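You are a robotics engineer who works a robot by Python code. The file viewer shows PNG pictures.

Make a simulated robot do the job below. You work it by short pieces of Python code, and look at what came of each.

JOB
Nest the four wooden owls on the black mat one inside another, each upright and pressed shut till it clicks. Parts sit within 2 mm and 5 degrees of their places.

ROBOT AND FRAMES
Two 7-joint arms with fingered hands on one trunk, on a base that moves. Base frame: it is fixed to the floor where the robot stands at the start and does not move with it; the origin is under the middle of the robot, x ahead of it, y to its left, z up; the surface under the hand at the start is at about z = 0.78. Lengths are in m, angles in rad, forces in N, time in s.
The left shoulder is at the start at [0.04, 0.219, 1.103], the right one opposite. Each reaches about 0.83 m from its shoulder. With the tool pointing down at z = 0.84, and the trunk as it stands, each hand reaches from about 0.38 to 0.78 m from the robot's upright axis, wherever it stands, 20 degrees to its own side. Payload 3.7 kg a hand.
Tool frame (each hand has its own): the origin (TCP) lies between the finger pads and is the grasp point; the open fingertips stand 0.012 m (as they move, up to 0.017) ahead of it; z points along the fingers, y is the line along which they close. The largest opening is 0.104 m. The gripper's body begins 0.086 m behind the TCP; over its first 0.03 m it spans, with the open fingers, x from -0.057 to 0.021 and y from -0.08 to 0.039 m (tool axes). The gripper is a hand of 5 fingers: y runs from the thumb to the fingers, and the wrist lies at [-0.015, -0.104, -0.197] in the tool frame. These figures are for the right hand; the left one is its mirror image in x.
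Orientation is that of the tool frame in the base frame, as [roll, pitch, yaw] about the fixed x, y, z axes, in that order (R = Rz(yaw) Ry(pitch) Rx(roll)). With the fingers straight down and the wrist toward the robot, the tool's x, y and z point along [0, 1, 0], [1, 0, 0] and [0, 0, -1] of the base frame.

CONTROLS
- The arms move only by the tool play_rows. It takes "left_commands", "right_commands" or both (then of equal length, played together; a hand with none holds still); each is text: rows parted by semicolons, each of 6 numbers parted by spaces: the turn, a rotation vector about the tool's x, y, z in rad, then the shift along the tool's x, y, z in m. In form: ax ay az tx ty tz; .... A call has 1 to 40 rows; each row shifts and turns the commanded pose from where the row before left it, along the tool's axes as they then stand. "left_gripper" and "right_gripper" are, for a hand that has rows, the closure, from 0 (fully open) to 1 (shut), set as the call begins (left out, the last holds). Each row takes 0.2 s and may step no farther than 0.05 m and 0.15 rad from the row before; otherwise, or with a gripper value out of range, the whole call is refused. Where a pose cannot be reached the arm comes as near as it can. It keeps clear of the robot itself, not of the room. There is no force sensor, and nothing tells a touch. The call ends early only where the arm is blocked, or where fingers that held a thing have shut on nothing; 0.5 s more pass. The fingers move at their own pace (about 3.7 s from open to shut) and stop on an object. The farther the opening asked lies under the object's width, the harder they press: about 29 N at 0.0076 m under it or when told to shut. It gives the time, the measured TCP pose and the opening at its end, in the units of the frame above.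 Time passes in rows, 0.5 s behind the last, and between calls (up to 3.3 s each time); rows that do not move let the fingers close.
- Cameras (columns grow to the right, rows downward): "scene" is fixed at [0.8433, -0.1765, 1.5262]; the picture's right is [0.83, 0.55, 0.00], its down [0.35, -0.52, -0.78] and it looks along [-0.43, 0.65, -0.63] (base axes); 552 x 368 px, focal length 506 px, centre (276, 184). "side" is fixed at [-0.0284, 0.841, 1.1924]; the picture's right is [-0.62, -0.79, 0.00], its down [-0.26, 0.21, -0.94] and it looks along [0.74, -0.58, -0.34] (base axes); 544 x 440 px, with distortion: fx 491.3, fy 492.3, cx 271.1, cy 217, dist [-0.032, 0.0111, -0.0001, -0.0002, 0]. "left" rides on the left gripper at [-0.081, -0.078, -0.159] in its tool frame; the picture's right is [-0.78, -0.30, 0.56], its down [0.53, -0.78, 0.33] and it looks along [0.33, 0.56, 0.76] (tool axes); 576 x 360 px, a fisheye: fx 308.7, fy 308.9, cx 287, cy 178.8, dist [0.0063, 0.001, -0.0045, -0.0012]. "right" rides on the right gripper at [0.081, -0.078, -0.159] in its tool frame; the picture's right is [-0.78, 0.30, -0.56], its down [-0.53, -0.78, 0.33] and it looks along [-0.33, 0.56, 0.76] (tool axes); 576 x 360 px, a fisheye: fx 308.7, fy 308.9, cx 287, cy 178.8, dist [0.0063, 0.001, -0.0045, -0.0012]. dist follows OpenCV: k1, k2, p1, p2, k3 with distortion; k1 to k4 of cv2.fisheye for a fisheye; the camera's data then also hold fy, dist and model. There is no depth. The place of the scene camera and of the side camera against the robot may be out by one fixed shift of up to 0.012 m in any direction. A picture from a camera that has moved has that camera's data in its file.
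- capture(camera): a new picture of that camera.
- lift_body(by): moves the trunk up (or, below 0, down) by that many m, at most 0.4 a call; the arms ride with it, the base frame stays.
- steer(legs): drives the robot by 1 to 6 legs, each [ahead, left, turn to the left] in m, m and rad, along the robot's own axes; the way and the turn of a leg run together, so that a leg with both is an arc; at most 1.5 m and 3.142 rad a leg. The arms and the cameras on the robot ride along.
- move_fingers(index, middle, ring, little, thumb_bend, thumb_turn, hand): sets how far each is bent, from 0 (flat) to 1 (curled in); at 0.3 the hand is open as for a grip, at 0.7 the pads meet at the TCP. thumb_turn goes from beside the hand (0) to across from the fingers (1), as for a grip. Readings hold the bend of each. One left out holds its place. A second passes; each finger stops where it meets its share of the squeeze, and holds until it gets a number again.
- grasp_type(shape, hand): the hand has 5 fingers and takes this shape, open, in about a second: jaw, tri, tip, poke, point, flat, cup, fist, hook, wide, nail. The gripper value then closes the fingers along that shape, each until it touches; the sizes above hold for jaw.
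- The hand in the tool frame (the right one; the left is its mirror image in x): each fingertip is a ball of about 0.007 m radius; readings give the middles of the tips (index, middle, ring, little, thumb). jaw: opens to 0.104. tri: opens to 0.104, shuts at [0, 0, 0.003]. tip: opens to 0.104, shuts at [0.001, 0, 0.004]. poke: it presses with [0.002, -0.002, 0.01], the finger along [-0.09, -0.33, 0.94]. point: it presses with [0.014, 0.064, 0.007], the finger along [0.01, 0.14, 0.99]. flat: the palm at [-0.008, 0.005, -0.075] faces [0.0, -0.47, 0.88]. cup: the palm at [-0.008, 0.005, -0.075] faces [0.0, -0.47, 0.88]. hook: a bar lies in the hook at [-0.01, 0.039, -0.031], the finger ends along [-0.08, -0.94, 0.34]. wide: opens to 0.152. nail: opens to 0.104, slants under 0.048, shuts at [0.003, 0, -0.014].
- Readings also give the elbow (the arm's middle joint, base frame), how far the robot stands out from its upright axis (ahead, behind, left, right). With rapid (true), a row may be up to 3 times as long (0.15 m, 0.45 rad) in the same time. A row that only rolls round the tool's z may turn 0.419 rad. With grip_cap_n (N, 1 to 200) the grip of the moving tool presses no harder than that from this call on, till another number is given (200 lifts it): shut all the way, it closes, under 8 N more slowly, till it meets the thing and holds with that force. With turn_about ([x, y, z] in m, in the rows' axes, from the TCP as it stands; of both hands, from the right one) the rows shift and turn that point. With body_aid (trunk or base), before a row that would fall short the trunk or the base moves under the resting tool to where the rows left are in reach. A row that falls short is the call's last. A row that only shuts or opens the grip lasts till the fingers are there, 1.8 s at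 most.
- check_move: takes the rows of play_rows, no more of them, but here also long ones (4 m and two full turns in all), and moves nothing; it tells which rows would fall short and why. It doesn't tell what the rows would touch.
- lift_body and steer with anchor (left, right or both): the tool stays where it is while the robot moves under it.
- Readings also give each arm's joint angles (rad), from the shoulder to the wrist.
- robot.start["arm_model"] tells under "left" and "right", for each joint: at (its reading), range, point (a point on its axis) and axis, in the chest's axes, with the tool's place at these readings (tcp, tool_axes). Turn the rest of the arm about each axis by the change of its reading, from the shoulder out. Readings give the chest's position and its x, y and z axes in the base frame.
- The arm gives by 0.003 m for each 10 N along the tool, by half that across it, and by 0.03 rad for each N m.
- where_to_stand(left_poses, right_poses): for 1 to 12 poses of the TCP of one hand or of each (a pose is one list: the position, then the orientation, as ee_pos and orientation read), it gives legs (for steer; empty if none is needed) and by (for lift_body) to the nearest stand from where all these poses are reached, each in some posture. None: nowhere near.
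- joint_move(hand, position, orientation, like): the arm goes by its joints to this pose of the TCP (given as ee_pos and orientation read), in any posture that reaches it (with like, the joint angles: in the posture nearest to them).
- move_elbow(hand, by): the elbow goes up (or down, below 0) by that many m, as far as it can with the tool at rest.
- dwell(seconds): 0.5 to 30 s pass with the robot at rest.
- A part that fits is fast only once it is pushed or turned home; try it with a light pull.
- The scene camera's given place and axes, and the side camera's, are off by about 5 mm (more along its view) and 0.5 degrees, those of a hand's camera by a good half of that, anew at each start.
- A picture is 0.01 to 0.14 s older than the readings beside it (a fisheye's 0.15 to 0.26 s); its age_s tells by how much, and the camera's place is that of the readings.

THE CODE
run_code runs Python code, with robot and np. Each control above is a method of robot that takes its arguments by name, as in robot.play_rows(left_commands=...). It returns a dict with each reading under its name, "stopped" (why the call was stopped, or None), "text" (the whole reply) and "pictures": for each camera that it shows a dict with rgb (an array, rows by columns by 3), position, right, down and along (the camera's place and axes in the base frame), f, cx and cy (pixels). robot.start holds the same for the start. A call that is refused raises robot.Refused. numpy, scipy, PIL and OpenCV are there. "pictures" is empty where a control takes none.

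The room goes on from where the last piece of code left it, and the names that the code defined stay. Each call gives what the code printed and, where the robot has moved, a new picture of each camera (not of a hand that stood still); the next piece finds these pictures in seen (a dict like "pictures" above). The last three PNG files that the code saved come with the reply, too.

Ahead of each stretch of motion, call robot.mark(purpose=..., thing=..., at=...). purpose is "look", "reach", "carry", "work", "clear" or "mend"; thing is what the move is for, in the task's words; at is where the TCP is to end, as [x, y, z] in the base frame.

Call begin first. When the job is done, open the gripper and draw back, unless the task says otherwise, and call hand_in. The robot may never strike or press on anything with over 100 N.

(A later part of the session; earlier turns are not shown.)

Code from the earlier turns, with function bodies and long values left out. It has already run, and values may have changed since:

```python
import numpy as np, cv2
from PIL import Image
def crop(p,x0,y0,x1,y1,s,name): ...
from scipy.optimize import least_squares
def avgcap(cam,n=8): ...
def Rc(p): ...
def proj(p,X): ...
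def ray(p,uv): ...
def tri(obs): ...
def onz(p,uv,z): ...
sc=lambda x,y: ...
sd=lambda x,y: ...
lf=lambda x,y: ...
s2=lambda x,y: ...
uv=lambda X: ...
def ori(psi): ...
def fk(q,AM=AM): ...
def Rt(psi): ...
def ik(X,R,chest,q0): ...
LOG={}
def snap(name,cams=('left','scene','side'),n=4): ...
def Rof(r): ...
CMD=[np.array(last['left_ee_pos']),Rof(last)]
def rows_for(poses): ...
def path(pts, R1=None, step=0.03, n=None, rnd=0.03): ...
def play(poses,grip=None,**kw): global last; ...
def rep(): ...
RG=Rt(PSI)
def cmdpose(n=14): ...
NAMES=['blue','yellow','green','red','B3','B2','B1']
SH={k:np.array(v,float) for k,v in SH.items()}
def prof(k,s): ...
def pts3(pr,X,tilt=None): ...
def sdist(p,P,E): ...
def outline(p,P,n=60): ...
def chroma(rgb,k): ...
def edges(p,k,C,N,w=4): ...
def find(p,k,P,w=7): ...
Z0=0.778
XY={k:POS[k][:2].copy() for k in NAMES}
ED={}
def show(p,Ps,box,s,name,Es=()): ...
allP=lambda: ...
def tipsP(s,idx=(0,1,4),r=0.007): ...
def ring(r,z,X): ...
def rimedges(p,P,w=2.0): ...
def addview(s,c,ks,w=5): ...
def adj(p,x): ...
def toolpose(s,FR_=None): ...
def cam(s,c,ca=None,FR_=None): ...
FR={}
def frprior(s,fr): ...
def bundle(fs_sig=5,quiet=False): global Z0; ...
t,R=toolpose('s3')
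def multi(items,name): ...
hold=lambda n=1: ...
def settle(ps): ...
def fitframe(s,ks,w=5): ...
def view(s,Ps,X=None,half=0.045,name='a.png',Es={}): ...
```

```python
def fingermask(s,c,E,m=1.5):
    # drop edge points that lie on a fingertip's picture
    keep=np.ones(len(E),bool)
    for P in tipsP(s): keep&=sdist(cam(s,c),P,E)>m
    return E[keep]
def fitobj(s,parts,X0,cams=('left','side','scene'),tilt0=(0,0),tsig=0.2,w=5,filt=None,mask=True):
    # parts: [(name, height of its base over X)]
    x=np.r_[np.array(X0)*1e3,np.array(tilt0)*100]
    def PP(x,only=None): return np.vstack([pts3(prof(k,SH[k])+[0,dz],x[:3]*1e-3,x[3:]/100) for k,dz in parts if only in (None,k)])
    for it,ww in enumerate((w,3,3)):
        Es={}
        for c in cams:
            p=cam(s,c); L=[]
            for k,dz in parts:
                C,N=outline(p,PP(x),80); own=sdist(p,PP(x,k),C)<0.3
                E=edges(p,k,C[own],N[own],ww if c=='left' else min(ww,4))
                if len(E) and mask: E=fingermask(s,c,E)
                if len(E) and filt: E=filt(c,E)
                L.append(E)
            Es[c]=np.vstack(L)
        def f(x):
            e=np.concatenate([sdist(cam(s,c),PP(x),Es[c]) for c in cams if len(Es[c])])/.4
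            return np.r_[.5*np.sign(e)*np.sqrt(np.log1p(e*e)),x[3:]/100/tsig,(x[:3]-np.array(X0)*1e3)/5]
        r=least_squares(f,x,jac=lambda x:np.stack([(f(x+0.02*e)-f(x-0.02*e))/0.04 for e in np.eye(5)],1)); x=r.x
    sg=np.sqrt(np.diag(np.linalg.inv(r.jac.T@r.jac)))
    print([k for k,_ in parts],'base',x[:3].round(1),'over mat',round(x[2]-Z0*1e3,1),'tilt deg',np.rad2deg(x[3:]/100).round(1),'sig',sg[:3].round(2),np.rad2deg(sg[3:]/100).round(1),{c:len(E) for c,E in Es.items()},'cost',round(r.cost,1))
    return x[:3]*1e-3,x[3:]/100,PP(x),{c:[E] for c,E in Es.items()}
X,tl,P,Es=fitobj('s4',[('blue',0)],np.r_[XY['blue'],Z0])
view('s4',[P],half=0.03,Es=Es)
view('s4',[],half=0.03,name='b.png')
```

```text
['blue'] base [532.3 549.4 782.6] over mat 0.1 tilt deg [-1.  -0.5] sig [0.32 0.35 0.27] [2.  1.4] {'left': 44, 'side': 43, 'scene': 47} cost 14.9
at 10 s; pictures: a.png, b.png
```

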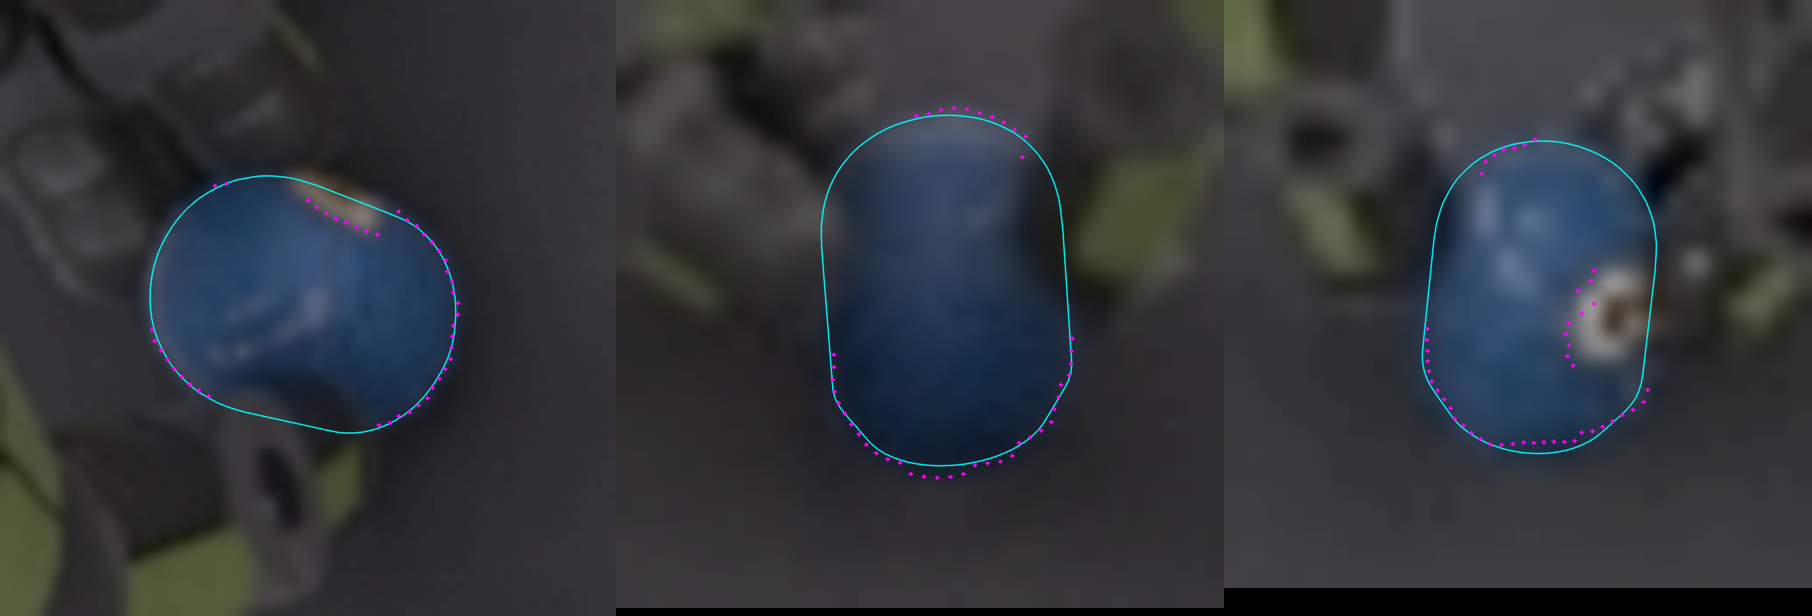

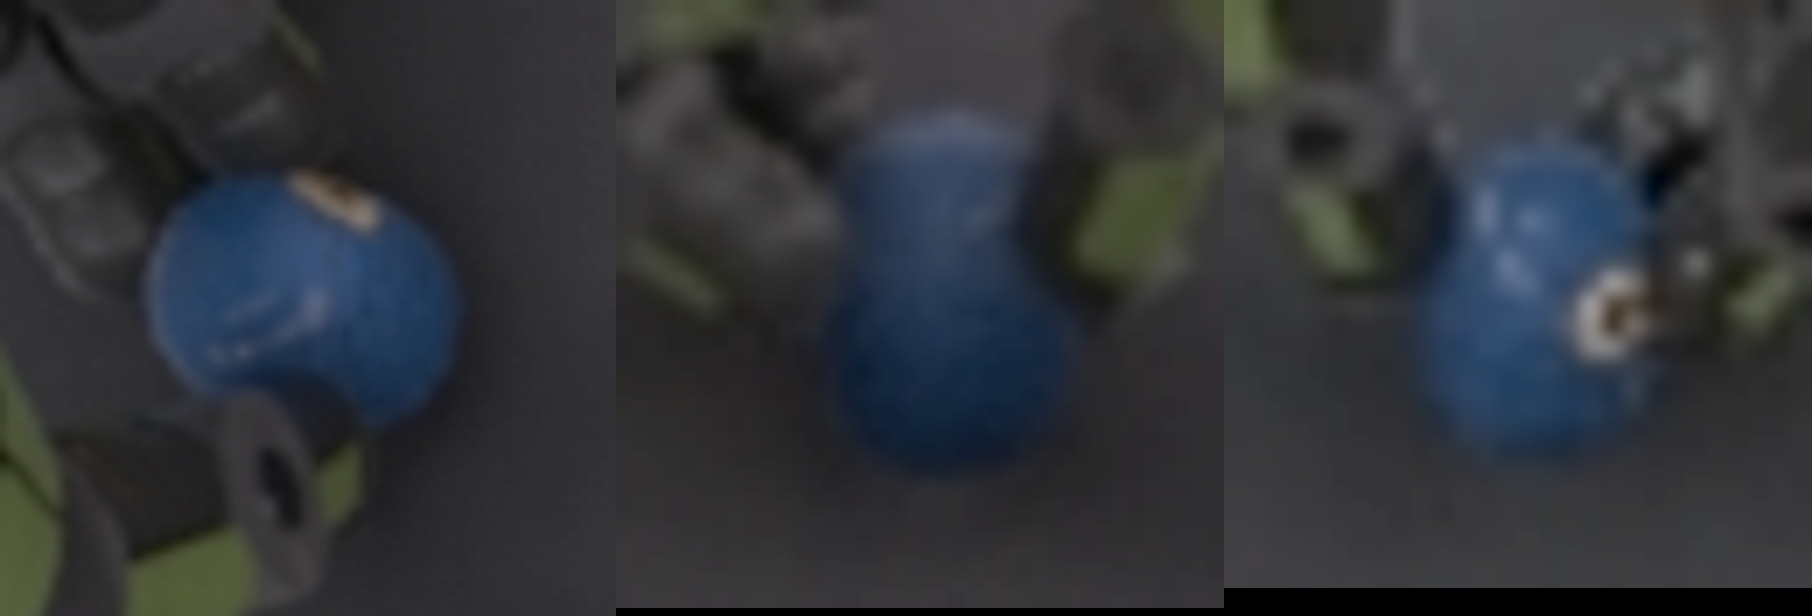

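```python
dl=np.r_[XY['B3'],Z0+0.028]-X; T=CMD[0]+dl
robot.mark(purpose="carry",thing="smallest (blue) owl",at=[float(T[0]),float(T[1]),0.811])
play(settle(path([CMD[0]+[0,0,0.055],[T[0],T[1],CMD[0][2]+0.055],T],RG,step=0.028)))
d=snap('s5'); fitframe('s5',['red','B2','B1','green'])
X,tl,P,Es=fitobj('s5',[('blue',0)],X+dl)
print('to go',(np.r_[XY['B3'],Z0]-X)*1e3)
stat=lambda k:pts3(prof(k,SH[k]),np.r_[XY[k],Z0])
view('s5',[P,stat('B3')],half=0.05,Es=Es)
```

```text
t 12.7 stopped None pos [0.6567, 0.5038, 0.8336] err mm [ 0.2 -1.4 -0.7] rot err [-0.002 -0.002 -0.002] w 0.0116
  tips [[-0.0092, 0.0134, 0.0036], [0.0094, 0.0112, 0.0045], [0.001, -0.0154, 0.0028]] bend [0.65, 0.67, 1.0, 1.0, 0.64, 1.0] q [0.798, 1.197, -0.826, 1.735, 0.726, -1.347, 1.178] elbow [0.2876, 0.5494, 1.0241] chest [0.1526, 0.0426, 1.1029]
frame [-0.6  0.4  1.1  0.8  0.4  0.6] tcp [656.1 504.2 834.7] tcp-cmd [-0.4 -1.   0.4]
['blue'] base [656.1 502.8 809.1] over mat 26.7 tilt deg [-0.2 -0.6] sig [0.35 0.43 0.3 ] [2.3 1.7] {'left': 45, 'side': 40, 'scene': 46} cost 15.0
to go [  0.58661119   0.2883023  -26.65029609]
at 13 s; pictures: scene, left, side, a.png
```

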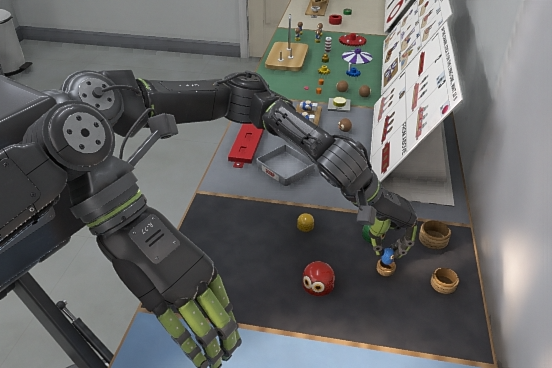

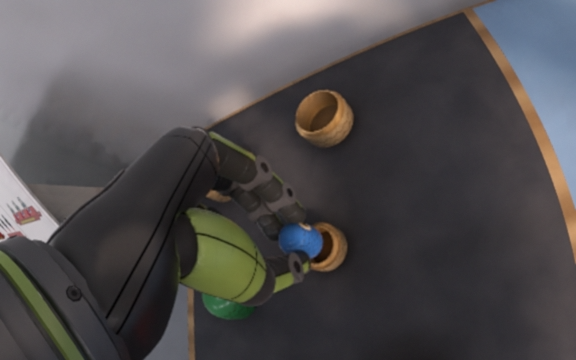

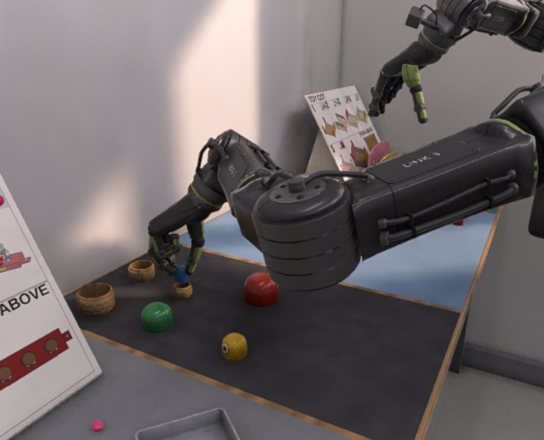

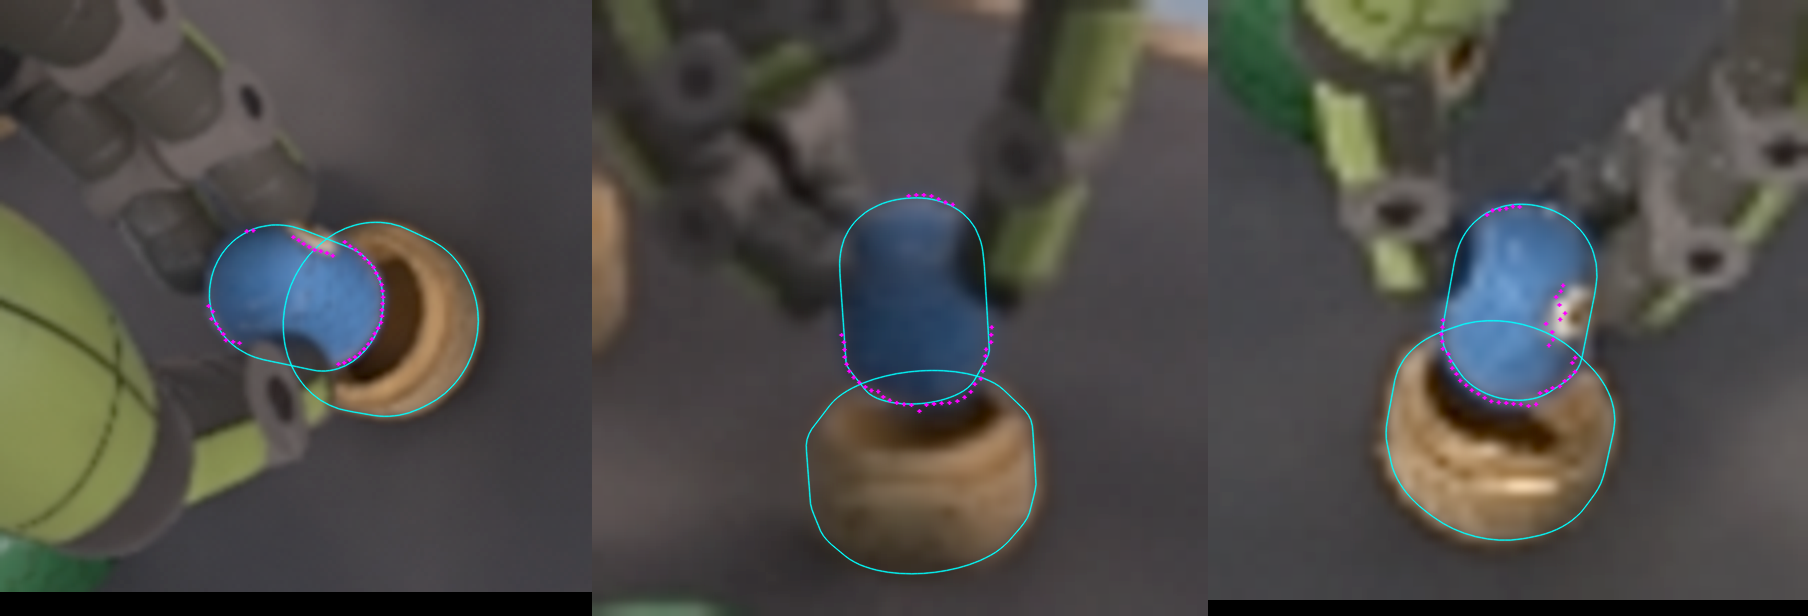

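```python
dl=np.array([0.0004,0.0001,-0.0222])
play(settle(path([CMD[0]+dl],RG,n=4)))
d=snap('s6'); fitframe('s6',['B2','green'])
X,tl,P,Es=fitobj('s6',[('blue',0)],X+dl,tsig=0.02)
view('s6',[P,stat('B3')],half=0.04,Es=Es)
```

```text
t 14.2 stopped None pos [0.6573, 0.5042, 0.812] err mm [ 0.4 -1.1 -0.1] rot err [-0.002 -0.002 -0.002] w 0.0116
  tips [[-0.0092, 0.0134, 0.0036], [0.0094, 0.0112, 0.0045], [0.001, -0.0154, 0.0028]] bend [0.65, 0.67, 1.0, 1.0, 0.64, 1.0] q [0.761, 1.183, -0.838, 1.712, 0.695, -1.3, 1.197] elbow [0.2888, 0.5492, 1.0155] chest [0.1526, 0.0424, 1.1029]
frame [-0.5  0.2  1.   0.5 -0.   0. ] tcp [656.8 504.4 813. ] tcp-cmd [-0.  -0.9  1. ]
['blue'] base [657.9 505.8 789.2] over mat 6.8 tilt deg [0.4 0.6] sig [0.36 0.42 0.65] [1.1 1. ] {'left': 39, 'side': 19, 'scene': 36} cost 27.1
at 14 s; pictures: scene, left, side, a.png
```

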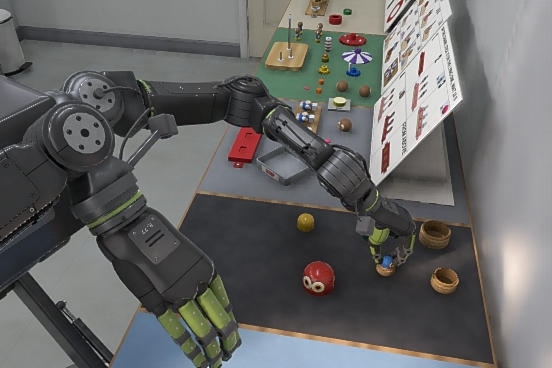

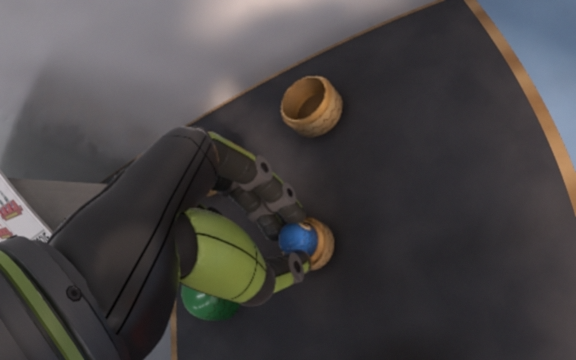

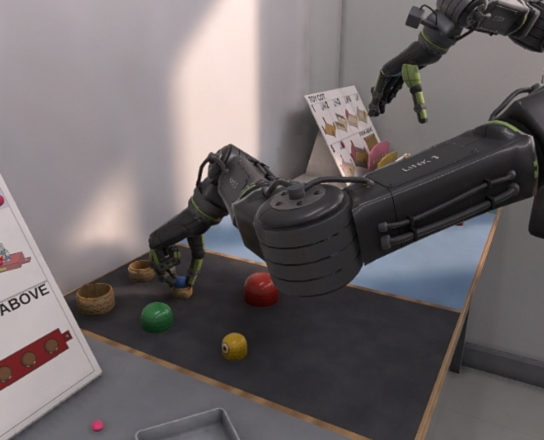

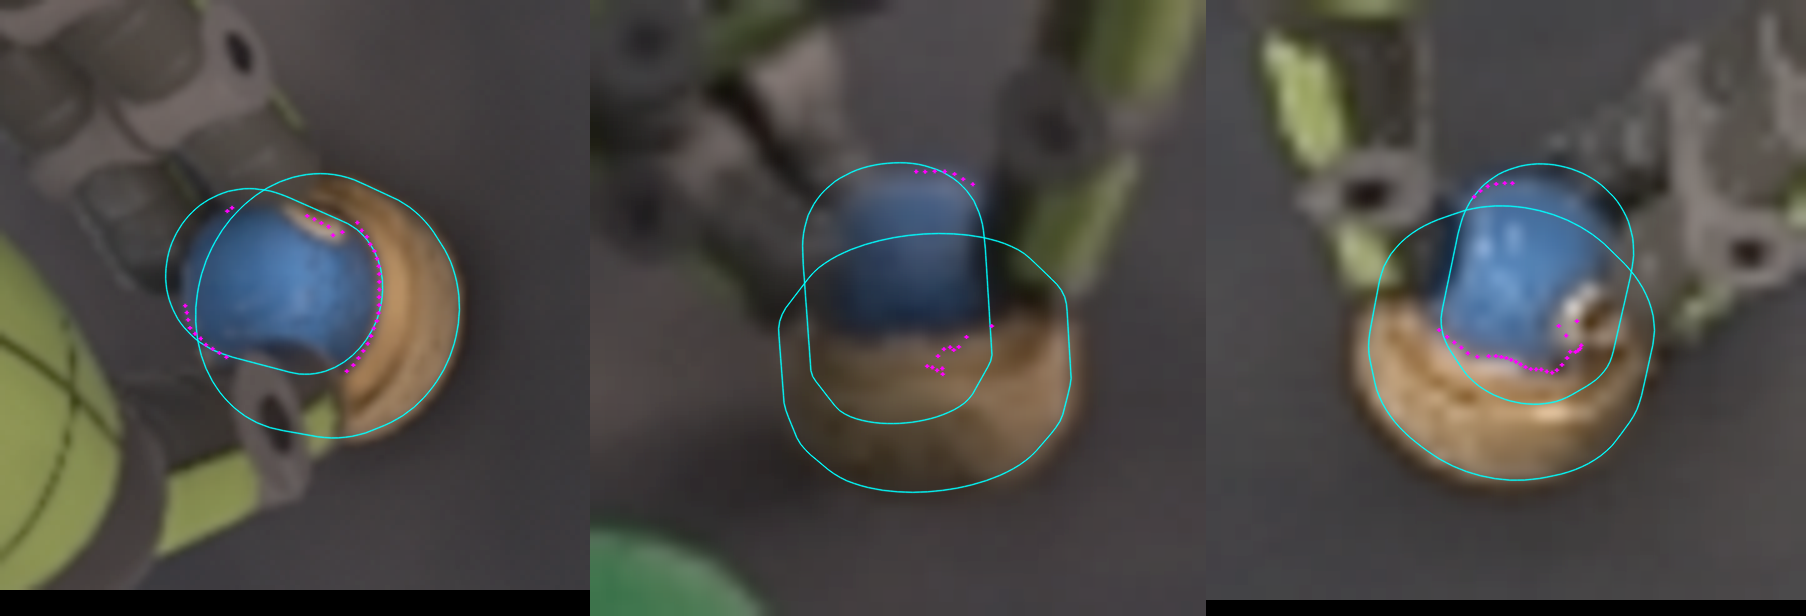

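```python
robot.mark(purpose="clear",thing="smallest (blue) owl",at=[float(CMD[0][0]),float(CMD[0][1]),0.85])
play(hold(),grip=0.75)
OFF=np.array([-0.0002,-0.001,0.001])
G=np.r_[XY['yellow'],Z0+0.0175]-OFF
robot.mark(purpose="reach",thing="yellow owl's top",at=[float(v) for v in G])
play(settle(path([CMD[0]+[0,0,0.045],[G[0],G[1],0.857],G+[0,0,0.022]],RG,step=0.035)),grip=0.50)
d=snap('s7'); fitframe('s7',['yellow','green','red','B2','B1'])
print('to go',(np.r_[XY['yellow'],Z0+0.0175]-toolpose('s7')[0])*1e3)
view('s7',[stat('yellow')]+tipsP('s7'),half=0.05)
view('s7',[stat('B3'),pts3(prof('blue',SH['blue']),np.r_[XY['B3'],Z0+0.003])],X=np.r_[XY['B3'],Z0+0.015],half=0.03,name='b.png')
```

```text
t 15.5 stopped None pos [0.6569, 0.5049, 0.8119] err mm [ 0.  -0.4 -0.2] rot err [-0.002 -0.002 -0.002] w 0.0263
  tips [[-0.0085, 0.02, 0.0042], [0.0088, 0.0207, 0.0037], [0.0002, -0.0216, 0.0026]] bend [0.6, 0.6, 0.97, 0.97, 0.59, 1.0] q [0.759, 1.183, -0.838, 1.712, 0.695, -1.3, 1.197] elbow [0.2888, 0.5492, 1.0155] chest [0.1527, 0.0425, 1.1029]
t 18.2 stopped None pos [0.4643, 0.5253, 0.8239] err mm [ 0.5 -1.3  3. ] rot err [-0.002 -0.002 -0.002] w 0.0503
  tips [[-0.009, 0.0328, 0.0037], [0.008, 0.0335, 0.0039], [-0.0005, -0.0343, 0.0038]] bend [0.5, 0.5, 0.95, 0.96, 0.51, 1.0] q [0.609, 1.904, -1.141, 2.288, 0.661, -0.906, 1.648] elbow [0.1467, 0.5676, 1.1779] chest [0.1507, 0.0432, 1.1024]
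frame [ 0.2 -0.6 -0.   0.4 -0.8  0.2] tcp [464.5 524.7 823.9] tcp-cmd [ 0.7 -1.9  2.9]
to go [ -0.86570309   0.86042179 -23.94168696]
at 18 s; pictures: scene, left, side, a.png, b.png
```

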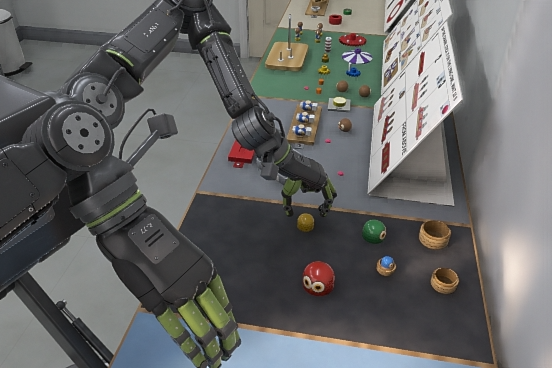

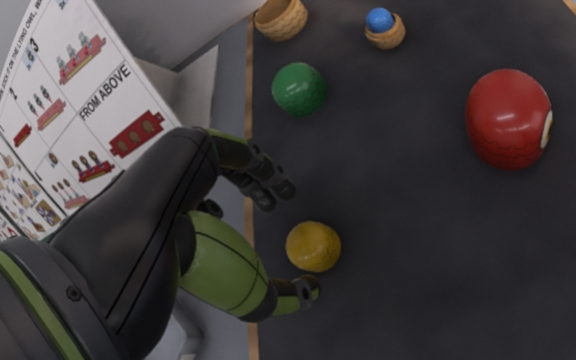

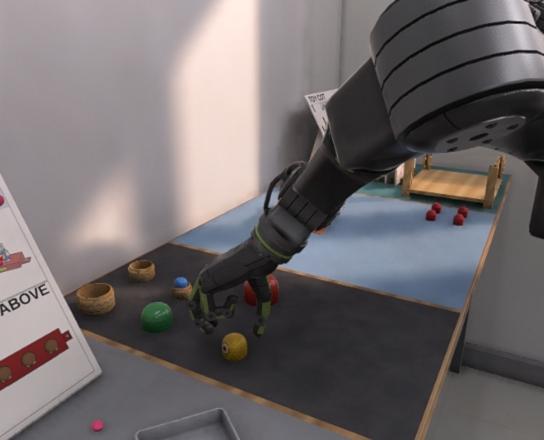

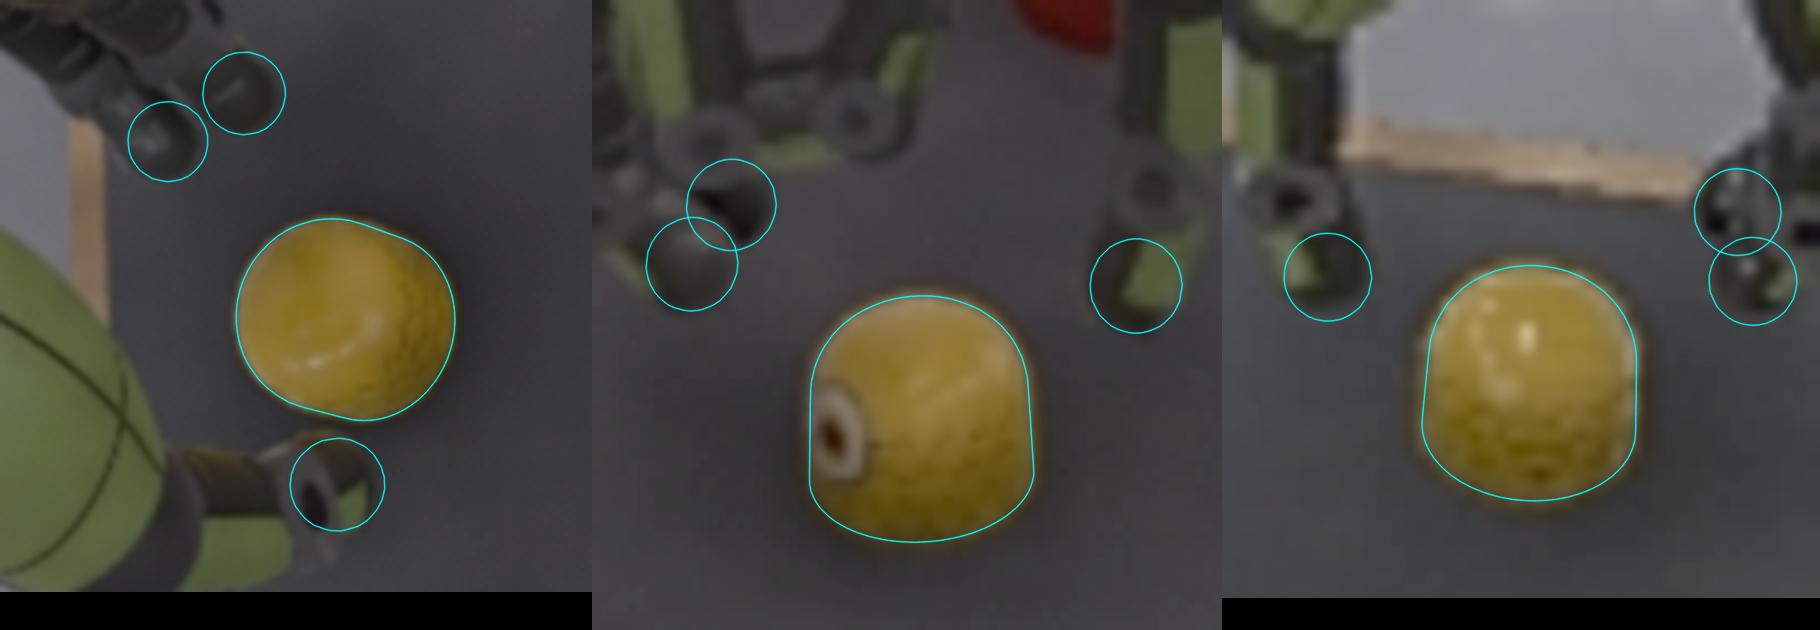

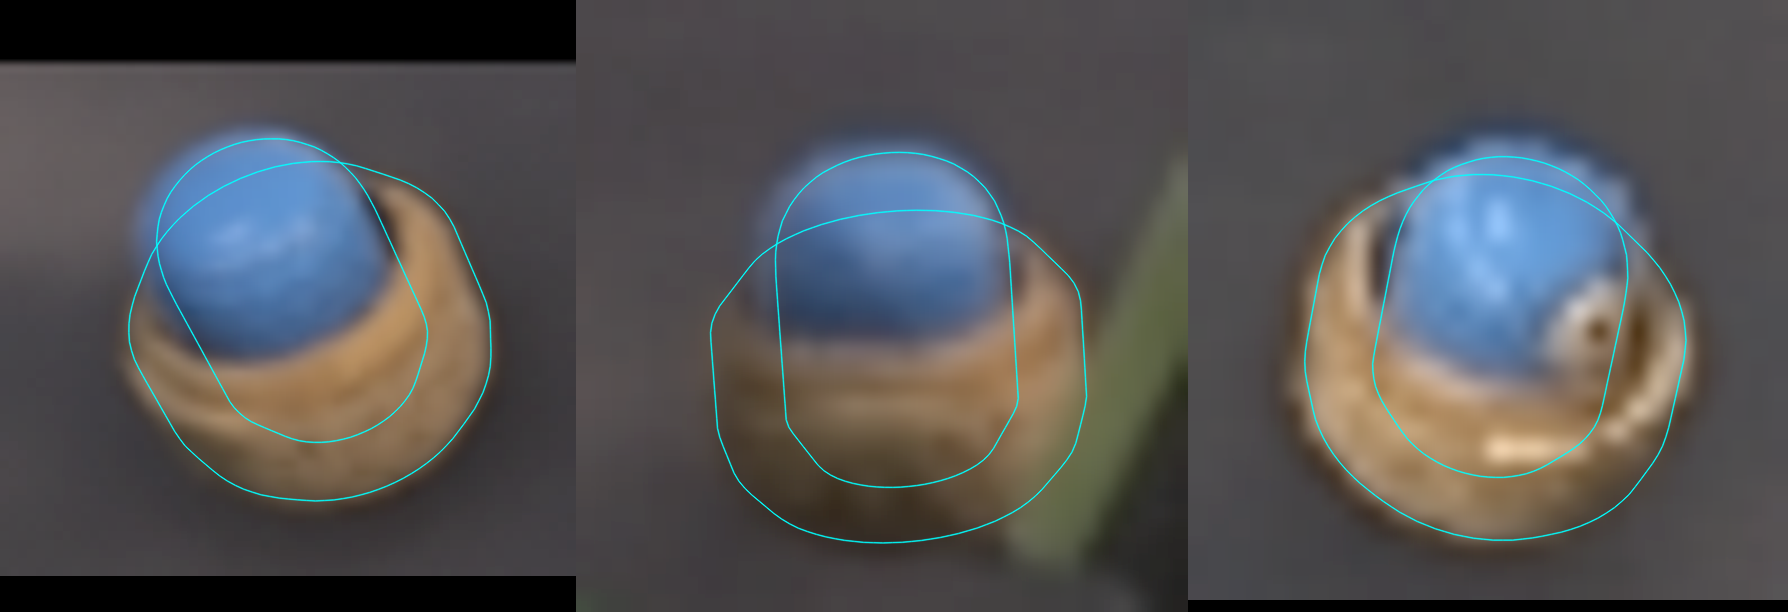

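```python
def fitxy(views,k,X0,zr=(-1,1),freez=False,filt=None):
    # position only, from those parts of the outline whose height lies in zr
    x=np.array(X0)*1e3; pr=prof(k,SH[k])
    for it in range(2):
        Es=[]
        for s,c in views:
            p=cam(s,c);P=pts3(pr,x*1e-3);C,N=outline(p,P,80);q=proj(p,P)
            z=P[np.argmax(N@q.T,1),2]-x[2]*1e-3; ok=(z>=zr[0])&(z<=zr[1]); E=edges(p,k,C[ok],N[ok],3)
            Es.append(filt(s,c,E) if filt and len(E) else E)
        def f(x):
            e=np.concatenate([sdist(cam(*v),pts3(pr,x*1e-3),E) for v,E in zip(views,Es) if len(E)])/.4
            return np.r_[.5*np.sign(e)*np.sqrt(np.log1p(e*e)),(x[2]-X0[2]*1e3)/(3 if freez else .02)]
        x=least_squares(f,x,jac=lambda x:np.stack([(f(x+0.02*e)-f(x-0.02*e))/0.04 for e in np.eye(3)],1)).x
    print(k,views,x.round(1),'d',(x-np.array(X0)*1e3).round(1),[len(E) for E in Es]); return x*1e-3
B=np.r_[XY['B3'],Z0]
b0=fitxy([('s4','left'),('s1','side'),('s4','scene')],'B3',B,(-1,0.017))
b1=fitxy([('s7','left'),('s7','side'),('s7','scene')],'B3',B,(-1,0.017))
bl=fitxy([('s7','left'),('s7','side'),('s7','scene')],'blue',B+[0,0,0.003],(0.0195,1),True)
print(cmdpose()[0]-CMD[0])
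play(path([CMD[0]+[-0.0009,0.0009,-0.0235]],RG,n=3))
play(hold(),grip=1.0,grip_cap_n=15)
d=snap('s8'); fitframe('s8',['green','red','B1'])
X,tl,P,Es=fitobj('s8',[('yellow',0)],np.r_[XY['yellow'],Z0])
view('s8',[P]+tipsP('s8'),half=0.04,Es=Es)
```

```text
B3 [('s4', 'left'), ('s1', 'side'), ('s4', 'scene')] [656.7 503.1 782.4] d [-0.  0. -0.] [64, 56, 63]
B3 [('s7', 'left'), ('s7', 'side'), ('s7', 'scene')] [656.4 503.7 782.4] d [-0.3  0.6 -0. ] [58, 44, 61]
blue [('s7', 'left'), ('s7', 'side'), ('s7', 'scene')] [656.8 504.1 786.3] d [0.1 1.  0.8] [31, 29, 31]
[ 0.00050129 -0.0014626   0.00023275]
t 19.2 stopped None pos [0.464, 0.5268, 0.7987] err mm [ 1.1 -0.7  1.3] rot err [-0.002 -0.002 -0.002] w 0.0503
  tips [[-0.009, 0.0328, 0.0037], [0.008, 0.0335, 0.0039], [-0.0005, -0.0343, 0.0038]] bend [0.5, 0.5, 0.95, 0.96, 0.51, 1.0] q [0.593, 1.857, -1.197, 2.26, 0.567, -0.894, 1.707] elbow [0.1532, 0.5723, 1.1661] chest [0.1508, 0.0434, 1.1024]
t 21.6 stopped None pos [0.4642, 0.5266, 0.7991] err mm [ 1.3 -0.9  1.7] rot err [-0.001 -0.003 -0.002] w 0.0236
  tips [[-0.0088, 0.0186, 0.0055], [0.0084, 0.0183, 0.0036], [0.0013, -0.0226, 0.0031]] bend [0.6, 0.61, 1.0, 1.0, 0.6, 1.0] q [0.593, 1.857, -1.197, 2.26, 0.565, -0.892, 1.709] elbow [0.1532, 0.5723, 1.1661] chest [0.1507, 0.0431, 1.1025]
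frame [-0.3 -0.9  1.8  0.8 -1.1 -0.1] tcp [463.9 525.7 800.9] tcp-cmd [ 1.  -1.8  3.5]
['yellow'] base [463.7 525.2 782.4] over mat 0.0 tilt deg [-0.8 -0.2] sig [0.24 0.45 0.19] [2.5 1.5] {'left': 50, 'side': 51, 'scene': 47} cost 5.0
at 22 s; pictures: scene, left, side, a.png
```

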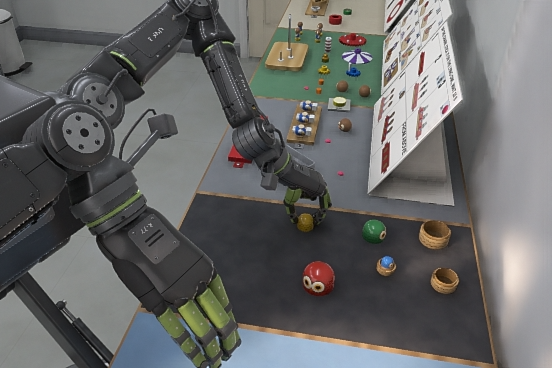

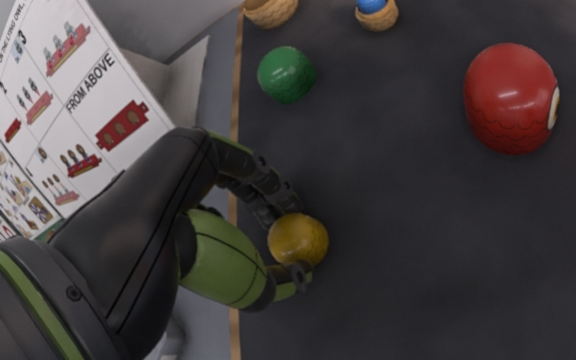

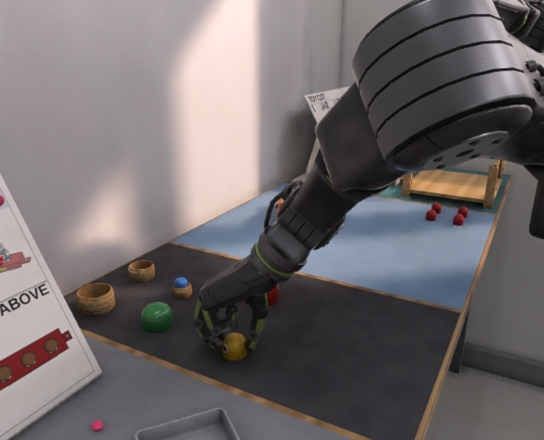

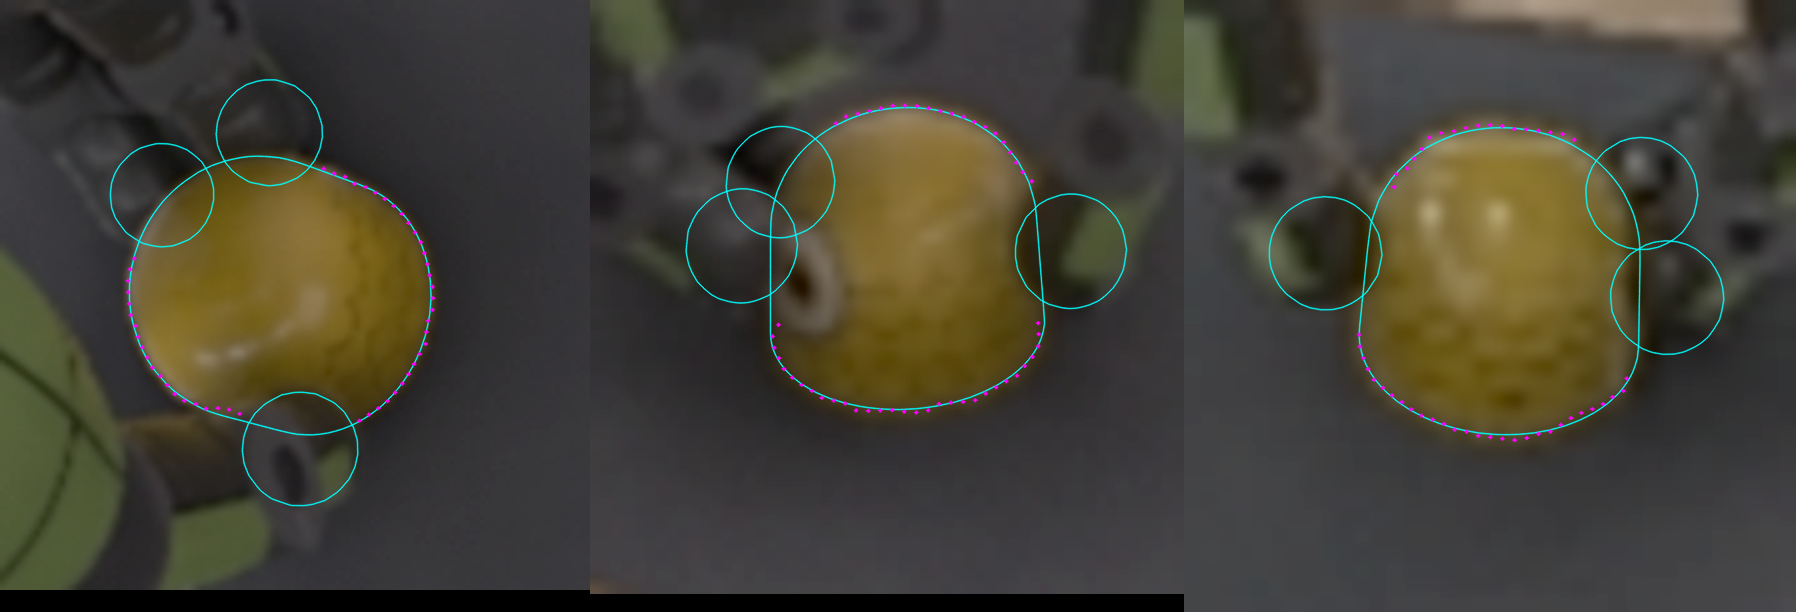

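```python
XY0={k:v.copy() for k,v in XY.items()}
XY['B3']=b1[:2]
rel=X-toolpose('s8')[0]; T=np.r_[XY['B3'],Z0+0.039]-rel-OFF
robot.mark(purpose="carry",thing="yellow owl's top",at=[float(T[0]),float(T[1]),float(T[2]-0.02)])
play(settle(path([CMD[0]+[0,0,0.06],[T[0],T[1],T[2]+0.02],T],RG,step=0.032)))
d=snap('s9'); fitframe('s9',['B2','green'])
X,tl,P,Es=fitobj('s9',[('yellow',0)],toolpose('s9')[0]+rel)
print('to go',(np.r_[XY['B3'],Z0]-X)*1e3,'rel',rel*1e3,(X-toolpose('s9')[0])*1e3)
view('s9',[P,stat('B3')],X=X-[0,0,0.005],half=0.05,Es=Es)
```

```text
t 24.9 stopped None pos [0.6589, 0.5035, 0.8394] err mm [ 2.  -1.7  0.5] rot err [-0.002 -0.001 -0.002] w 0.024
  tips [[-0.0097, 0.0193, 0.0048], [0.0084, 0.0183, 0.0036], [-0.0007, -0.0225, 0.0027]] bend [0.6, 0.61, 1.0, 1.0, 0.59, 1.0] q [0.777, 1.18, -0.768, 1.735, 0.721, -1.379, 1.152] elbow [0.2924, 0.5497, 1.016] chest [0.1523, 0.0428, 1.1021]
frame [-1.2 -0.8  0.   0.1  0.8  0.2] tcp [657.7 502.7 839.4] tcp-cmd [ 0.8 -2.6  0.5]
['yellow'] base [657.  501.4 821.4] over mat 39.0 tilt deg [-1.1  2.3] sig [0.29 0.46 0.24] [2.4 1.6] {'left': 47, 'side': 51, 'scene': 47} cost 8.2
to go [ -0.53186705   2.30938843 -39.01240957] rel [ -0.22521974  -0.53689696 -18.4619881 ] [ -0.70119274  -1.28306667 -17.98124739]
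at 25 s; pictures: scene, left, side, a.png
```

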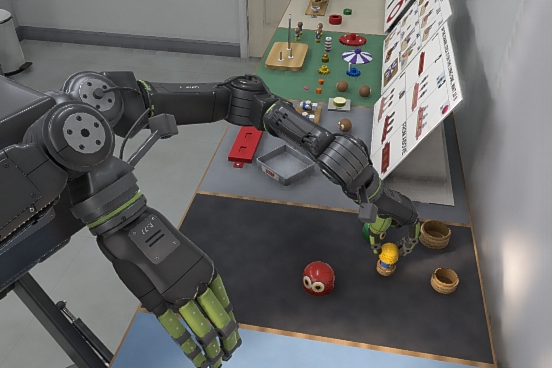

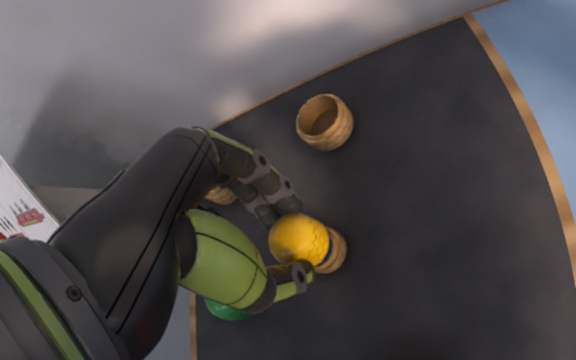

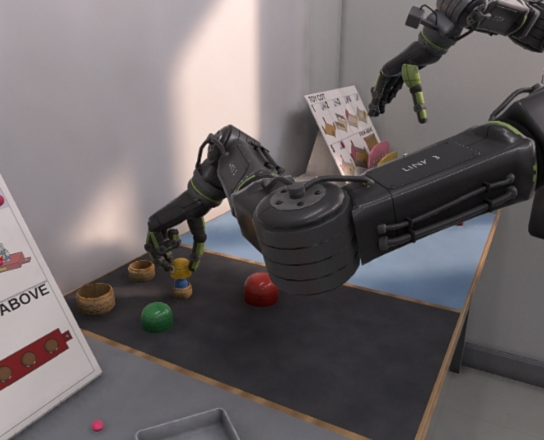

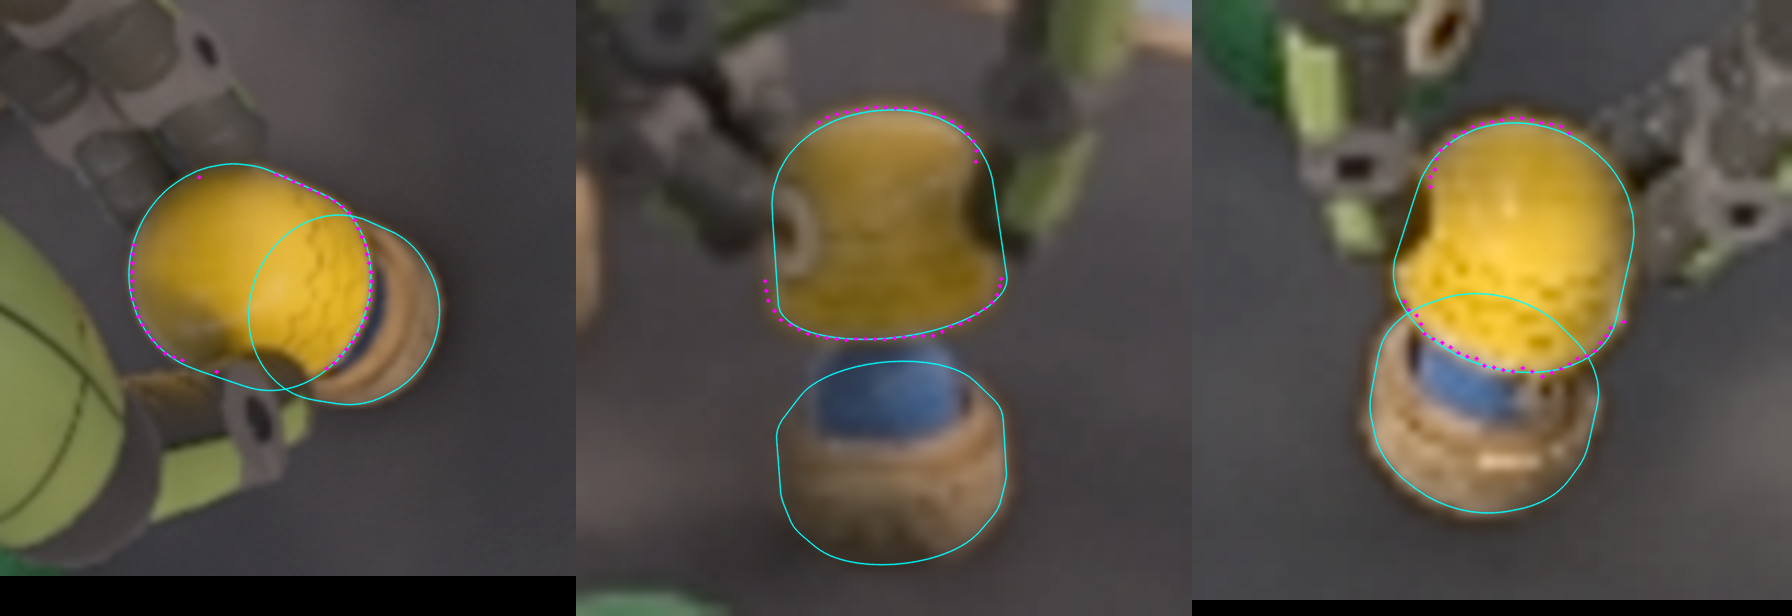

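```python
dl=np.array([-0.0006,0.0021,-0.0155])
play(settle(path([CMD[0]+[dl[0],dl[1],-0.006],CMD[0]+dl],RG,n=3)))
d=snap('s10'); fitframe('s10',['B2','green'])
X,tl,P,Es=fitobj('s10',[('yellow',0)],X+dl,tsig=0.04)
print('to go',(np.r_[XY['B3'],Z0]-X)*1e3,'rel',(X-toolpose('s10')[0])*1e3)
flt=lambda s,c,E:fingermask(s,c,E[sdist(cam(s,c),P,E)>2.5])
b2=fitxy([('s10','left'),('s10','side'),('s10','scene')],'B3',np.r_[XY['B3'],Z0],(-1,0.017),filt=flt)
view('s10',[P,stat('B3')],X=X-[0,0,0.0],half=0.04,Es=Es)
view('s10',[],X=X-[0,0,0.0],half=0.04,name='b.png')
```

```text
t 25.9 stopped None pos [0.6585, 0.5052, 0.8255] err mm [ 2.2 -2.1  2.1] rot err [-0.    -0.001 -0.001] w 0.024
  tips [[-0.0097, 0.0193, 0.0048], [0.0084, 0.0183, 0.0036], [-0.0007, -0.0225, 0.0027]] bend [0.6, 0.61, 1.0, 1.0, 0.59, 1.0] q [0.782, 1.187, -0.82, 1.717, 0.714, -1.33, 1.175] elbow [0.2918, 0.5502, 1.0183] chest [0.1519, 0.0433, 1.1007]
frame [-0.9 -0.7  0.1 -0.   0.9  0.1] tcp [657.6 504.5 825.6] tcp-cmd [ 1.3 -2.8  2.2]
['yellow'] base [657.3 504.4 806.2] over mat 23.8 tilt deg [0.1 0.3] sig [0.21 0.34 0.25] [1.7 1.2] {'left': 47, 'side': 47, 'scene': 47} cost 11.0
to go [ -0.84008674  -0.70885477 -23.75568523] rel [ -0.31539794  -0.07841544 -19.37811897]
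B3 [('s10', 'left'), ('s10', 'side'), ('s10', 'scene')] [656.4 503.2 782.4] d [-0.1 -0.5  0. ] [31, 38, 34]
at 26 s; pictures: scene, left, side, a.png, b.png
```

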